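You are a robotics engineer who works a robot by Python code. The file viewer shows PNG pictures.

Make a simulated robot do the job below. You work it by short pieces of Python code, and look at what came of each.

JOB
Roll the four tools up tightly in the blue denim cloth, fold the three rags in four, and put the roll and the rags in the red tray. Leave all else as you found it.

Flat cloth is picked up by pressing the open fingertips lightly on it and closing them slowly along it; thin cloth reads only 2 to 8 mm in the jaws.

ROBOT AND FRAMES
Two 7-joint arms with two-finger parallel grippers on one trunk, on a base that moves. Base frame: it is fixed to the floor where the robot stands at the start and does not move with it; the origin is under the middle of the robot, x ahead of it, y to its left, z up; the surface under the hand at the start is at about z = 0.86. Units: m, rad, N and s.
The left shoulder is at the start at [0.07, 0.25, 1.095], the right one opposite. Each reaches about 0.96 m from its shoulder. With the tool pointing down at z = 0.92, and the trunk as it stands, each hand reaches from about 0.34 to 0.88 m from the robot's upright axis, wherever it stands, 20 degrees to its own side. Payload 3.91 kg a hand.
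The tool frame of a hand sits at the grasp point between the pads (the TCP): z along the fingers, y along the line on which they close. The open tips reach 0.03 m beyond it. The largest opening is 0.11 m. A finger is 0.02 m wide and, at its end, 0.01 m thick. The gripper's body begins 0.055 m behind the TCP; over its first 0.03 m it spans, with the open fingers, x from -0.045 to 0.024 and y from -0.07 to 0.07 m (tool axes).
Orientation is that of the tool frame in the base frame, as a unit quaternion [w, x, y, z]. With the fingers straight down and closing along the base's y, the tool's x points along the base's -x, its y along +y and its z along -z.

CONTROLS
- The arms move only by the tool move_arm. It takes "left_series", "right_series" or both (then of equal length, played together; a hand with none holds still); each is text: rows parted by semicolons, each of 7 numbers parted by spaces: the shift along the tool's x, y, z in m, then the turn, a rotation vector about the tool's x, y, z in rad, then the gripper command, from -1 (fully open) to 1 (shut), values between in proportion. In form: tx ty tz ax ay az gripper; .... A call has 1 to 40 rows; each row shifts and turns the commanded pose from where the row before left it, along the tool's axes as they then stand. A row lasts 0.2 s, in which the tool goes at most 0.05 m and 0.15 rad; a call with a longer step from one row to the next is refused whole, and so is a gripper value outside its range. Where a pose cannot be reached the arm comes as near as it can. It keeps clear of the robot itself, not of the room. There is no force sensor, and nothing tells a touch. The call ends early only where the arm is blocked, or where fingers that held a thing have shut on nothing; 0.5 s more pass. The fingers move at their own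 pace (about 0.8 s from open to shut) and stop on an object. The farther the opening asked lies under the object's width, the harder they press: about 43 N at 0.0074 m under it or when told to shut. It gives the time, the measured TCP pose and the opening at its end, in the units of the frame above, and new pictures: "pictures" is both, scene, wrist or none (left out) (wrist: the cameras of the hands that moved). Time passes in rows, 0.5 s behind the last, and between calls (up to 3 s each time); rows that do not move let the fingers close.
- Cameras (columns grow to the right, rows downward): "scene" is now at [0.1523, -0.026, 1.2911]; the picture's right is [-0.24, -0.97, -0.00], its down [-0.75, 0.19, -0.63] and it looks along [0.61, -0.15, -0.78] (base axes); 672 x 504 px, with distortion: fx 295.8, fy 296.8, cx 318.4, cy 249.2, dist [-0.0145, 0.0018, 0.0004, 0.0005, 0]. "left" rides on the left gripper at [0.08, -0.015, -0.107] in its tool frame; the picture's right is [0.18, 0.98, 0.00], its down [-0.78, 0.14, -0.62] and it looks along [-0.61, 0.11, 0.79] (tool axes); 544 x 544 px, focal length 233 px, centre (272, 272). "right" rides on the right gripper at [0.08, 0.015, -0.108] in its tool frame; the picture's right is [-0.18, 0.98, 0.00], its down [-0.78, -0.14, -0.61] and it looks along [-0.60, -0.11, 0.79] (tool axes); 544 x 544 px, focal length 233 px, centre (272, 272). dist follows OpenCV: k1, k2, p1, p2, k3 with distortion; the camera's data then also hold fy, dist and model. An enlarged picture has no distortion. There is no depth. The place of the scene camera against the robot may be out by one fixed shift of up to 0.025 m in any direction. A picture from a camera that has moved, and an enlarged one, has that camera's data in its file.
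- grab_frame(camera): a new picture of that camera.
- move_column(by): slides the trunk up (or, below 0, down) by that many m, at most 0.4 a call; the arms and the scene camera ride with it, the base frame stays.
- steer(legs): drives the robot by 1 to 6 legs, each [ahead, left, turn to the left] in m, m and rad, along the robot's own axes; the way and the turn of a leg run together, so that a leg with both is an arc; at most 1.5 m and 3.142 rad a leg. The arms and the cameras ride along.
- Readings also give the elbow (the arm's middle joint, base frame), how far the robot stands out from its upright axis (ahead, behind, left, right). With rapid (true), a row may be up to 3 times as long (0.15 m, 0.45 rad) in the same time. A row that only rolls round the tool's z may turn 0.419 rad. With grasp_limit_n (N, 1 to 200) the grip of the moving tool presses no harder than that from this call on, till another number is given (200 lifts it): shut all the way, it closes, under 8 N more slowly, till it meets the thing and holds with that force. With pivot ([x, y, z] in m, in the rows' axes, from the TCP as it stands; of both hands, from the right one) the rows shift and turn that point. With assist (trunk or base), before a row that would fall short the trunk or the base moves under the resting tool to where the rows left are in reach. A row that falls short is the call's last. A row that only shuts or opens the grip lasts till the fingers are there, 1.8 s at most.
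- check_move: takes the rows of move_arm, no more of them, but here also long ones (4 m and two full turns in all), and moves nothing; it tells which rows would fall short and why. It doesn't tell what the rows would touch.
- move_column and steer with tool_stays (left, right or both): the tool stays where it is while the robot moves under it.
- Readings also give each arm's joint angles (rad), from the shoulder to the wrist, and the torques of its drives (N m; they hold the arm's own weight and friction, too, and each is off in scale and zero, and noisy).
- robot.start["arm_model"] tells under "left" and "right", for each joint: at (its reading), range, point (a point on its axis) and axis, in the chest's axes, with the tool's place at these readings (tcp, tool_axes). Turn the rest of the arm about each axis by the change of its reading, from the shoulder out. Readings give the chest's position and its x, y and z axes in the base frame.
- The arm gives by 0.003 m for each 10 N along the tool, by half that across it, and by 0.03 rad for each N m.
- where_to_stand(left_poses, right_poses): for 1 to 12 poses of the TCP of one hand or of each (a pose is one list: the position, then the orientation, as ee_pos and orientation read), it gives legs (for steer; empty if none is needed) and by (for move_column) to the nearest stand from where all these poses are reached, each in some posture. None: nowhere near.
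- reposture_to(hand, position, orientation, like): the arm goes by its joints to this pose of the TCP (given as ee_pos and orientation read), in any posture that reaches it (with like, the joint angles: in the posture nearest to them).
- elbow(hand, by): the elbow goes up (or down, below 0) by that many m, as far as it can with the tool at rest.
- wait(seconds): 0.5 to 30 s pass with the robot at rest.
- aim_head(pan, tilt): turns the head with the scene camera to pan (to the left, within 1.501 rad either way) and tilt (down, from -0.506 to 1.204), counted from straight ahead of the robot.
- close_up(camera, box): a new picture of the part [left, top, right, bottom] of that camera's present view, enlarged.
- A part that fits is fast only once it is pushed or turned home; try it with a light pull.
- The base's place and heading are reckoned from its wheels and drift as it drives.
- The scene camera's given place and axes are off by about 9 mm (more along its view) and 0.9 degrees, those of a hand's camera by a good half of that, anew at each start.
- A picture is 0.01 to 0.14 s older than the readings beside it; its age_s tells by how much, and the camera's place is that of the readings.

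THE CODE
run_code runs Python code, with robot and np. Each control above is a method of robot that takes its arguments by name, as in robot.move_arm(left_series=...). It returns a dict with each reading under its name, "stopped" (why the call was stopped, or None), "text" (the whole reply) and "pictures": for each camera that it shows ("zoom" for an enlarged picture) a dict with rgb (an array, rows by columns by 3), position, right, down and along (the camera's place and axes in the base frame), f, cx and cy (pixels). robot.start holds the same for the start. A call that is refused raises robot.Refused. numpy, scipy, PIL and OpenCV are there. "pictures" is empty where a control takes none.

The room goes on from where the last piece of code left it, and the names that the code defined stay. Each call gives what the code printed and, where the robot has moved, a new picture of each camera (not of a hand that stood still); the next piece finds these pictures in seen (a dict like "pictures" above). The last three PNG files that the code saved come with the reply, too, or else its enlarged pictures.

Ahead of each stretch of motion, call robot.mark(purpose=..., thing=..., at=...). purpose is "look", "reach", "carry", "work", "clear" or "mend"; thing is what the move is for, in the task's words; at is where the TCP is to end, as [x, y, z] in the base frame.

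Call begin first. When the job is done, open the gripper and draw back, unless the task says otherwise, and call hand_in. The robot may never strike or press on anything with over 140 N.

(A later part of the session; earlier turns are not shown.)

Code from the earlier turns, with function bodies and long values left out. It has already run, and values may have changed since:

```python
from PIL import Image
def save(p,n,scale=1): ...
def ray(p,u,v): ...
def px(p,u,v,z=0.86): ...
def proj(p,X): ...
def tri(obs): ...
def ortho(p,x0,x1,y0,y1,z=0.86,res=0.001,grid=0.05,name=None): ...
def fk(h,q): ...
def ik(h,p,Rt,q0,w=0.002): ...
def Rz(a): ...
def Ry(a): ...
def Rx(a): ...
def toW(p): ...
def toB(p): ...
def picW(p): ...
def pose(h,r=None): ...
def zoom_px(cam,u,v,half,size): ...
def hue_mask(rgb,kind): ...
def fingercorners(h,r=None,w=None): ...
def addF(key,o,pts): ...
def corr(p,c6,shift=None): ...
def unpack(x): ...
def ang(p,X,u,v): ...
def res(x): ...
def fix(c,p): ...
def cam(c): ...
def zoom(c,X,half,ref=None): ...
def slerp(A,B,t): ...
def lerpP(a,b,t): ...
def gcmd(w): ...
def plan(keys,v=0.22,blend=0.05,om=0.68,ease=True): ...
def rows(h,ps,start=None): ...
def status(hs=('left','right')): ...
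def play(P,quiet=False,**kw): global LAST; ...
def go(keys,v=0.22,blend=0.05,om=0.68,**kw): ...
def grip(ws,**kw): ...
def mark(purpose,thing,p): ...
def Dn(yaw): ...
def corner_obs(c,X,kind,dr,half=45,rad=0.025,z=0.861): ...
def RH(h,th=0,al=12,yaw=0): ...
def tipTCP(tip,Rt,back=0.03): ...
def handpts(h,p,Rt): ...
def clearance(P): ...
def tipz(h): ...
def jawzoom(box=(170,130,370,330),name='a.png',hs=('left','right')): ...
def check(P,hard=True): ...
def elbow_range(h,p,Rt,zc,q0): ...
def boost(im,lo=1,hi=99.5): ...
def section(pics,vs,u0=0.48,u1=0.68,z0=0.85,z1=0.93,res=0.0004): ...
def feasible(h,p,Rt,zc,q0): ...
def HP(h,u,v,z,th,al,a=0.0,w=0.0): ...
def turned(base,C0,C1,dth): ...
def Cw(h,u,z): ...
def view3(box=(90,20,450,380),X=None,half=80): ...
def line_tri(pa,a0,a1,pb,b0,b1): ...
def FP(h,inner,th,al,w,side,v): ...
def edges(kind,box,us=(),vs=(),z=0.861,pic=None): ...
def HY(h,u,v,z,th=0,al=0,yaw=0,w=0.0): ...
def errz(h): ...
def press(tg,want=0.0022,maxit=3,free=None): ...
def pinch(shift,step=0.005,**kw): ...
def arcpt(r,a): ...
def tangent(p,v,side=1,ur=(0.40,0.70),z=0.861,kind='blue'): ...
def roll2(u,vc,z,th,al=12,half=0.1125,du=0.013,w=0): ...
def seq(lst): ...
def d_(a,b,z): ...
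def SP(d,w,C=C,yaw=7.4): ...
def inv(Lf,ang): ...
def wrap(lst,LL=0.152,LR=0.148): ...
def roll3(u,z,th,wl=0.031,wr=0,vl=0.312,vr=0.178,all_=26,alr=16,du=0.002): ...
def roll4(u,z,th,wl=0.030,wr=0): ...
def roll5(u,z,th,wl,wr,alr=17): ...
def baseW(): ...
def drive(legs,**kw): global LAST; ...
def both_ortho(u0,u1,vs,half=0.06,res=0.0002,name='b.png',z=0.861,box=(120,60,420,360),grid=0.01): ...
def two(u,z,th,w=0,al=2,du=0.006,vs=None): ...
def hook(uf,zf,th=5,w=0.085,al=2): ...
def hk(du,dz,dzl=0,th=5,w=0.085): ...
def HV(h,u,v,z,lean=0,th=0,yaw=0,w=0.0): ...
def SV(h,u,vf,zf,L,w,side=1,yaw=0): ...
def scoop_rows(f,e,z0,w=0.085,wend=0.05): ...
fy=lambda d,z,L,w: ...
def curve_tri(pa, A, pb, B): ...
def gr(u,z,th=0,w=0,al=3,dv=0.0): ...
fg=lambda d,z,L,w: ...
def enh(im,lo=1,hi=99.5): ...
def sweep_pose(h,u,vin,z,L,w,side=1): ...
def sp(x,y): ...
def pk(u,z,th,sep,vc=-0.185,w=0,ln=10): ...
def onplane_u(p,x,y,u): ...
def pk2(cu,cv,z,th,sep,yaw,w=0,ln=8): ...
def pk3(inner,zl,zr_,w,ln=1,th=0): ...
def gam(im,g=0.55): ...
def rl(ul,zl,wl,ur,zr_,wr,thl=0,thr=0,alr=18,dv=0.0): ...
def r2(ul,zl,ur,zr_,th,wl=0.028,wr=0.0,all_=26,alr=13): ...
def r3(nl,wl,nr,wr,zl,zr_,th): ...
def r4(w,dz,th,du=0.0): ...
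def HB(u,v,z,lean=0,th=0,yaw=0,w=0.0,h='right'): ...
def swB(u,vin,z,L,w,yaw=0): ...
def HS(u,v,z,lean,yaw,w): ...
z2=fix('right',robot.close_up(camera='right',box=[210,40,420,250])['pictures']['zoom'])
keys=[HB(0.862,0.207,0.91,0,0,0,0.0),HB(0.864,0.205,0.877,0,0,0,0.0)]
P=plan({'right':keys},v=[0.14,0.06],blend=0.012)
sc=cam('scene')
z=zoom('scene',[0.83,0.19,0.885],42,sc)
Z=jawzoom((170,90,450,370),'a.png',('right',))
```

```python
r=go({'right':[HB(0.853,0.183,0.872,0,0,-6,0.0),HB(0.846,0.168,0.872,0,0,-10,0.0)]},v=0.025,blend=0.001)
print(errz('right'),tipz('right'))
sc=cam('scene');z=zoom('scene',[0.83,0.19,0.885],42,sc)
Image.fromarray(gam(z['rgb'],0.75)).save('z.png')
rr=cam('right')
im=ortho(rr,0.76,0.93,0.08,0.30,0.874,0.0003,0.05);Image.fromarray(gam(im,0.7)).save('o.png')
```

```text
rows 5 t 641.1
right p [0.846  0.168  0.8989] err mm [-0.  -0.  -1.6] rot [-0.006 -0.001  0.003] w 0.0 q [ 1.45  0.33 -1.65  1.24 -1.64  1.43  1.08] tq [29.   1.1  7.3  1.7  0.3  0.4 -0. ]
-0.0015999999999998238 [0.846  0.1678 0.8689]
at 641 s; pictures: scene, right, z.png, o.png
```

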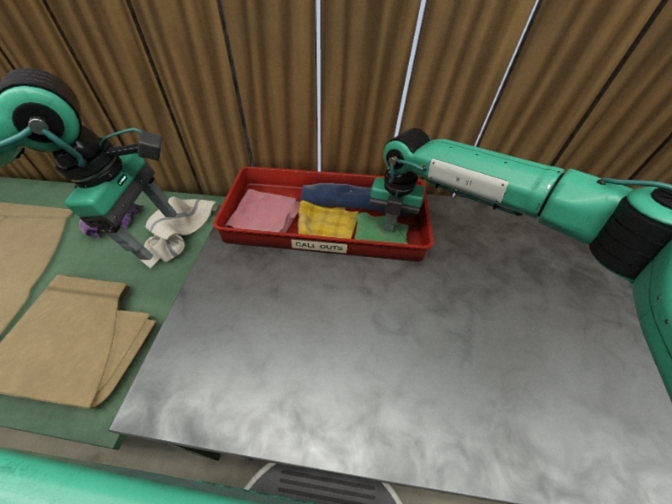

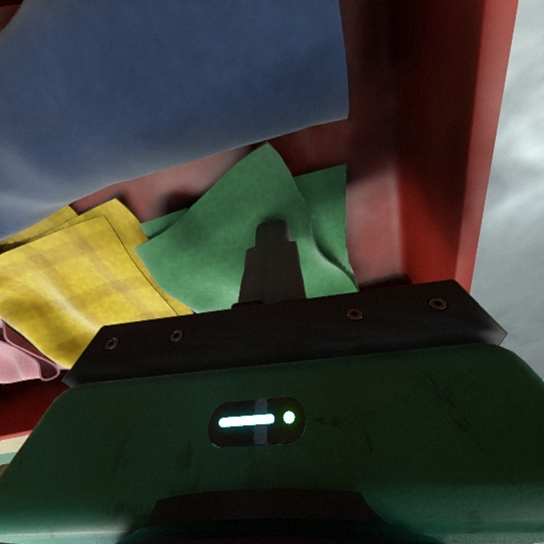

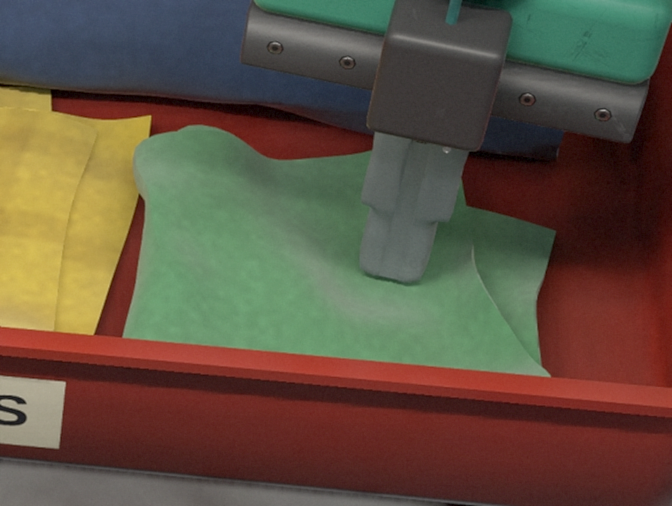

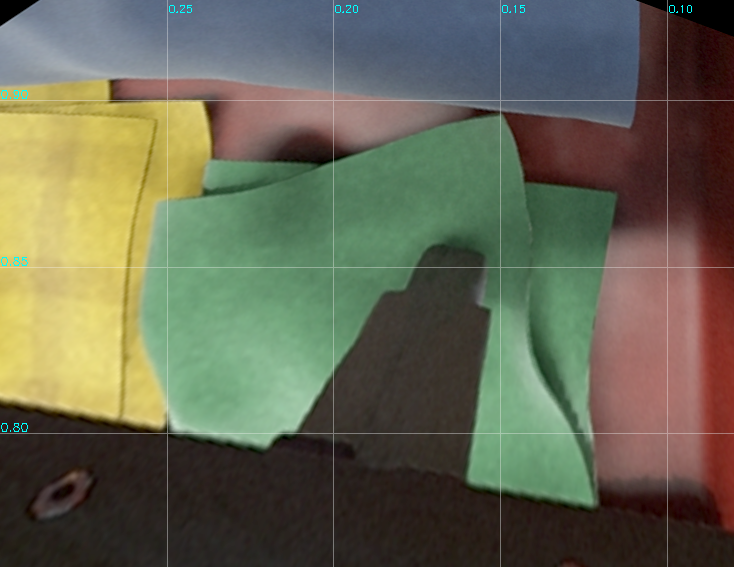

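```python
keys=[HB(0.846,0.168,0.90,0,0,-10,0.0),HB(0.825,0.165,0.985,0,0,-6,0.04)]
mark('clear','folded green rag',keys[-1][0])
r=go({'right':keys},v=[0.07,0.15],blend=0.012)
sc=cam('scene');z=zoom('scene',[0.83,0.19,0.885],45,sc)
Image.fromarray(gam(z['rgb'],0.75)).save('z.png')
rr=cam('right')
im=ortho(rr,0.72,0.95,0.06,0.42,0.874,0.0004,0.05);Image.fromarray(gam(im,0.8)).save('o.png')
```

```text
rows 6 t 642.8
right p [0.8244 0.1658 1.0125] err mm [-0.6  0.8 -1. ] rot [-0.004 -0.003 -0.001] w 0.0399 q [ 1.61  0.39 -1.6   1.37 -1.54  1.57  1.09] tq [28.   0.7  7.7  0.5  0.4  0.5 -0. ]
at 643 s; pictures: scene, right, z.png, o.png
```

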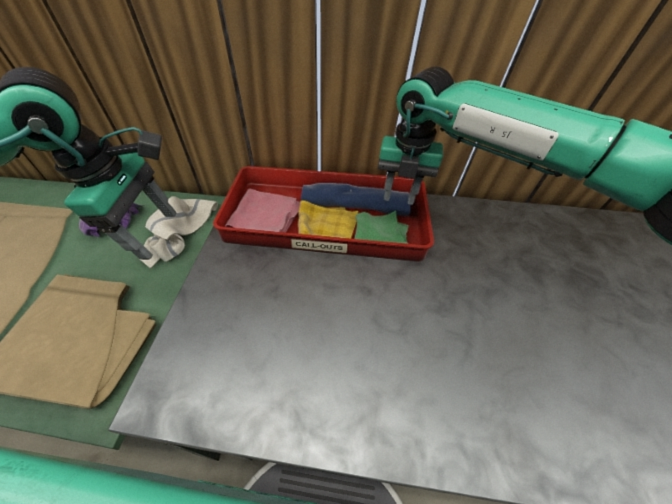

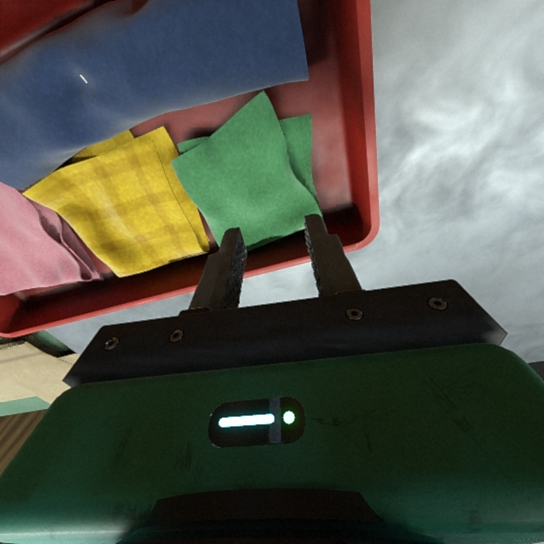

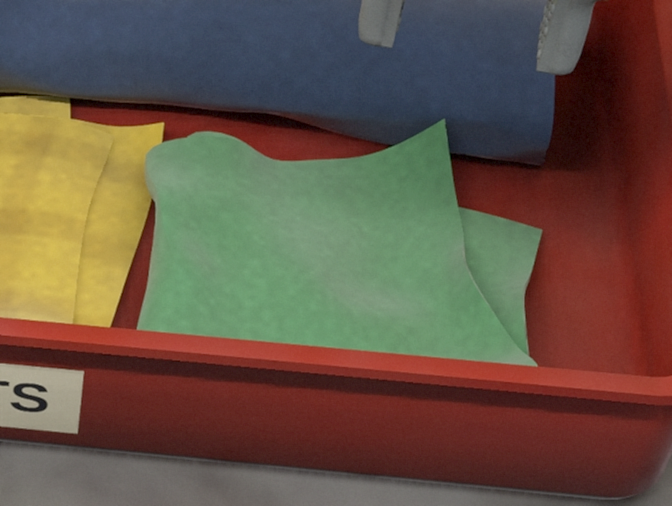

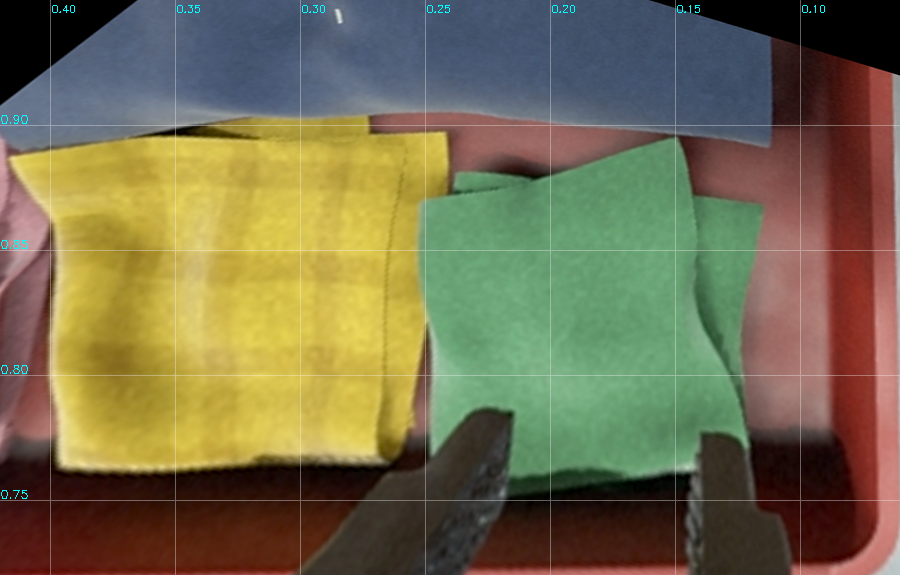

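```python
keys=[HB(0.78,0.12,1.03,0,0,-6,0.06),HB(0.60,-0.05,1.06,0,0,-6,0.09)]
P=plan({'right':keys},v=0.2,blend=0.04);check(P)
mark('clear','red tray',keys[-1][0])
r=play(P)
sc=cam('scene');z=zoom('scene',[0.87,0.33,0.88],118,sc)
Image.fromarray(gam(z['rgb'],0.8)).resize((1344,1012),Image.LANCZOS).save('z.png')
im=ortho(z,0.70,1.03,0.05,0.62,0.875,0.0006,0.05);Image.fromarray(gam(im,0.8)).save('o.png')
l=cam('left');Image.fromarray(l['rgb']).save('l.png')
status(['left','right'])
```

```text
rows 10 t 646.2
right p [ 0.5998 -0.0491  1.0873] err mm [-0.2  0.9 -1.2] rot [-0.    -0.002 -0.001] w 0.0908 q [ 1.74  1.16 -1.5   2.19 -1.39  1.71  1.15] tq [16.1 -2.   6.5 -0.4  0.4  0.3 -0. ]
left p [0.5966 0.5855 1.0821] err mm [-0.8  0.3 -1.8] rot [-0.004 -0.     0.004] w 0.08 q [ 1.99  1.34 -1.79  2.21 -1.34  1.47 -0.7 ] tq [11.  -5.3  8.2 -3.6 -0.2 -0.5  0.2]
right p [ 0.5998 -0.0491  1.0873] err mm [-0.2  0.9 -1.2] rot [-0.    -0.002 -0.001] w 0.0908 q [ 1.74  1.16 -1.5   2.19 -1.39  1.71  1.15] tq [16.1 -2.   6.5 -0.4  0.4  0.3 -0. ]
at 646 s; pictures: scene, right, z.png, o.png, l.png
```

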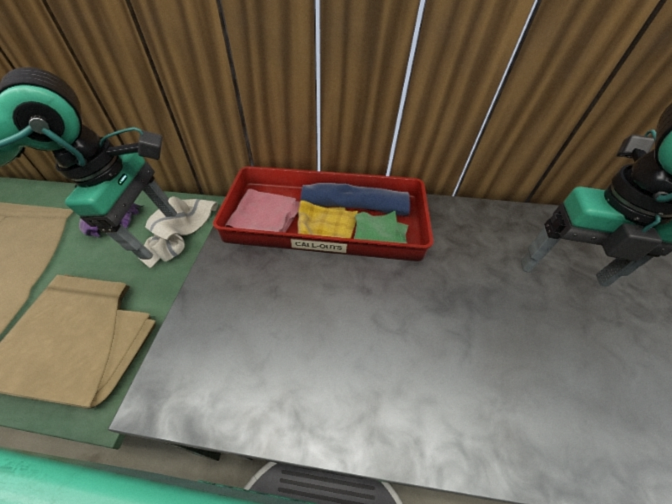

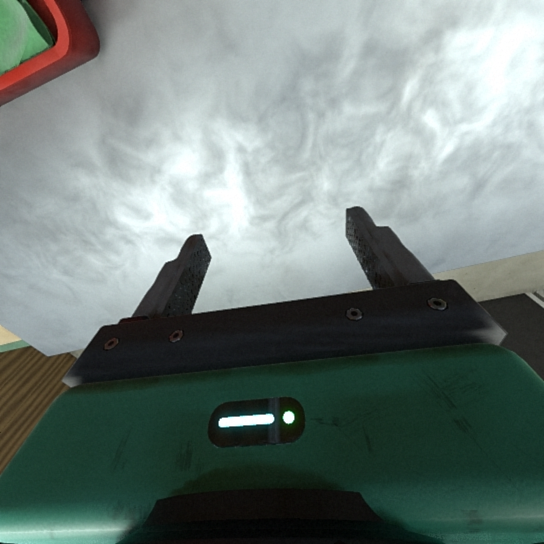

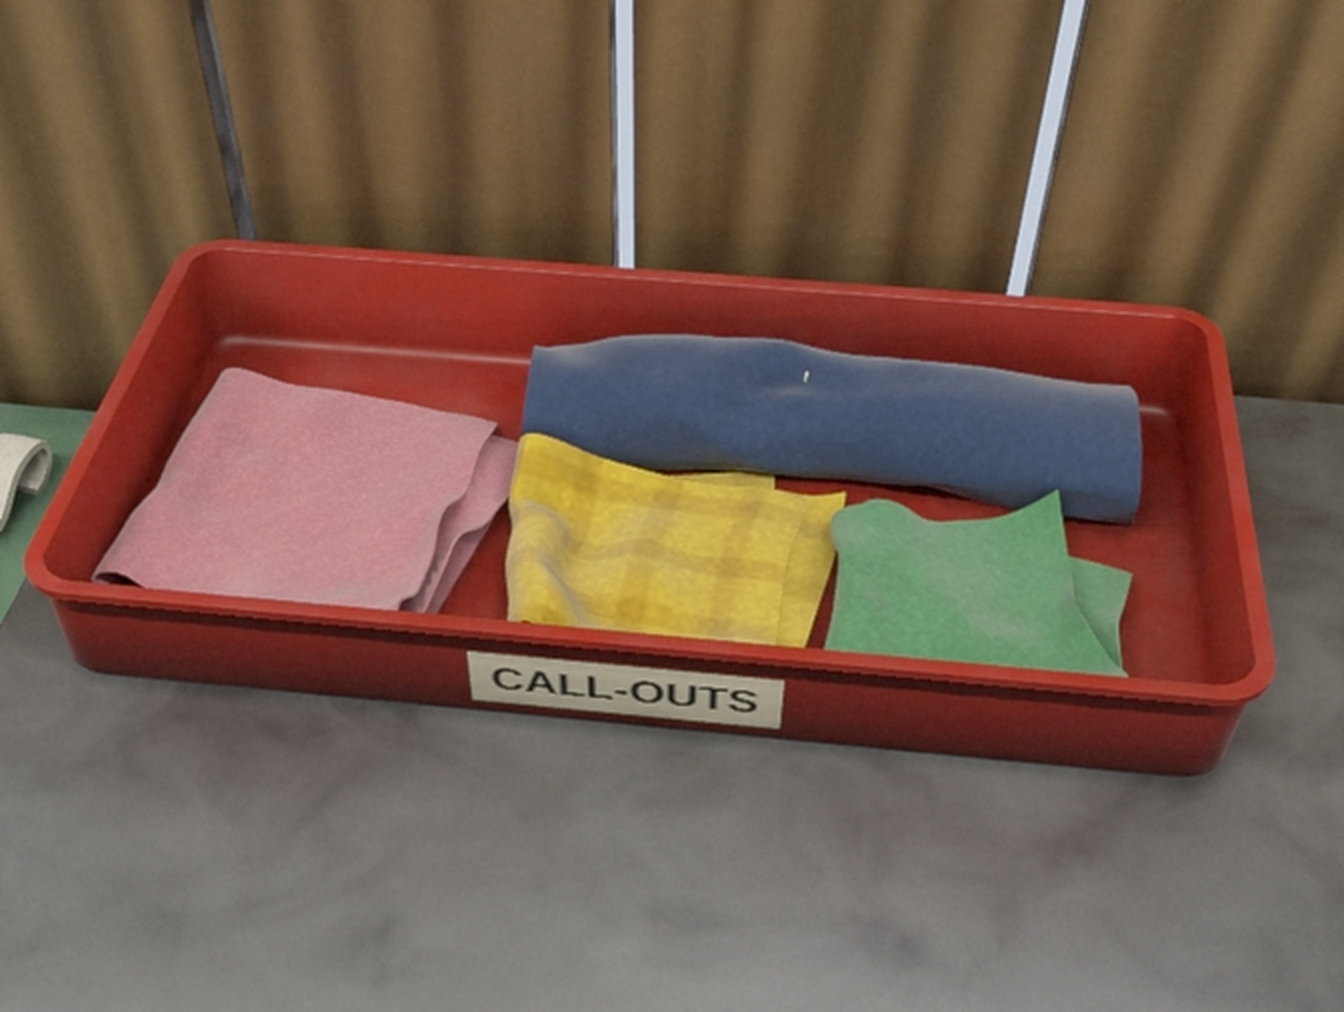

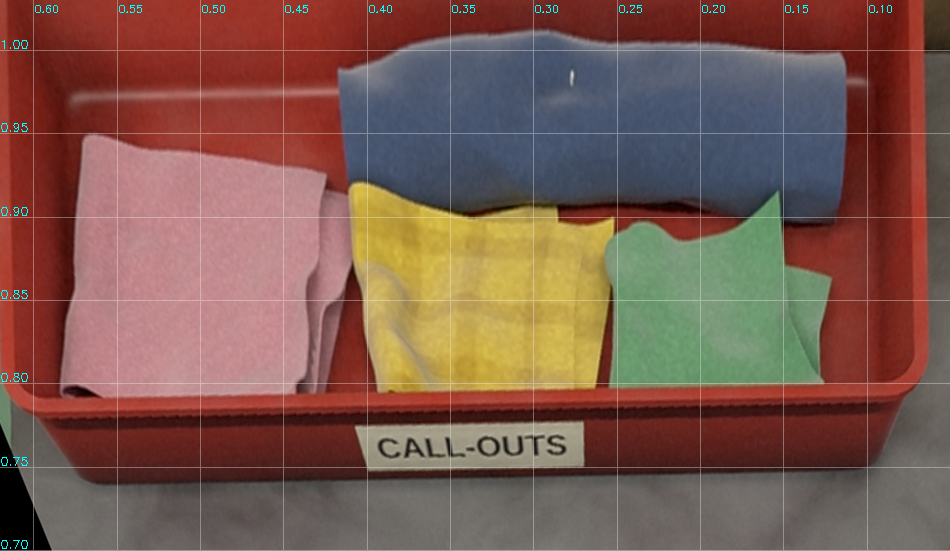

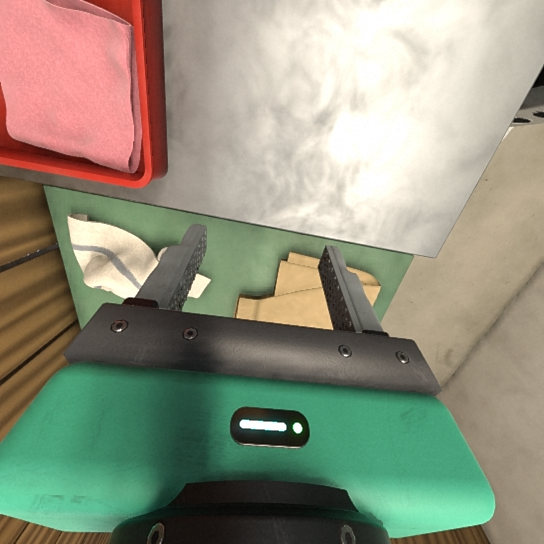

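Request:
hand_in()

```text
Handed in.
```

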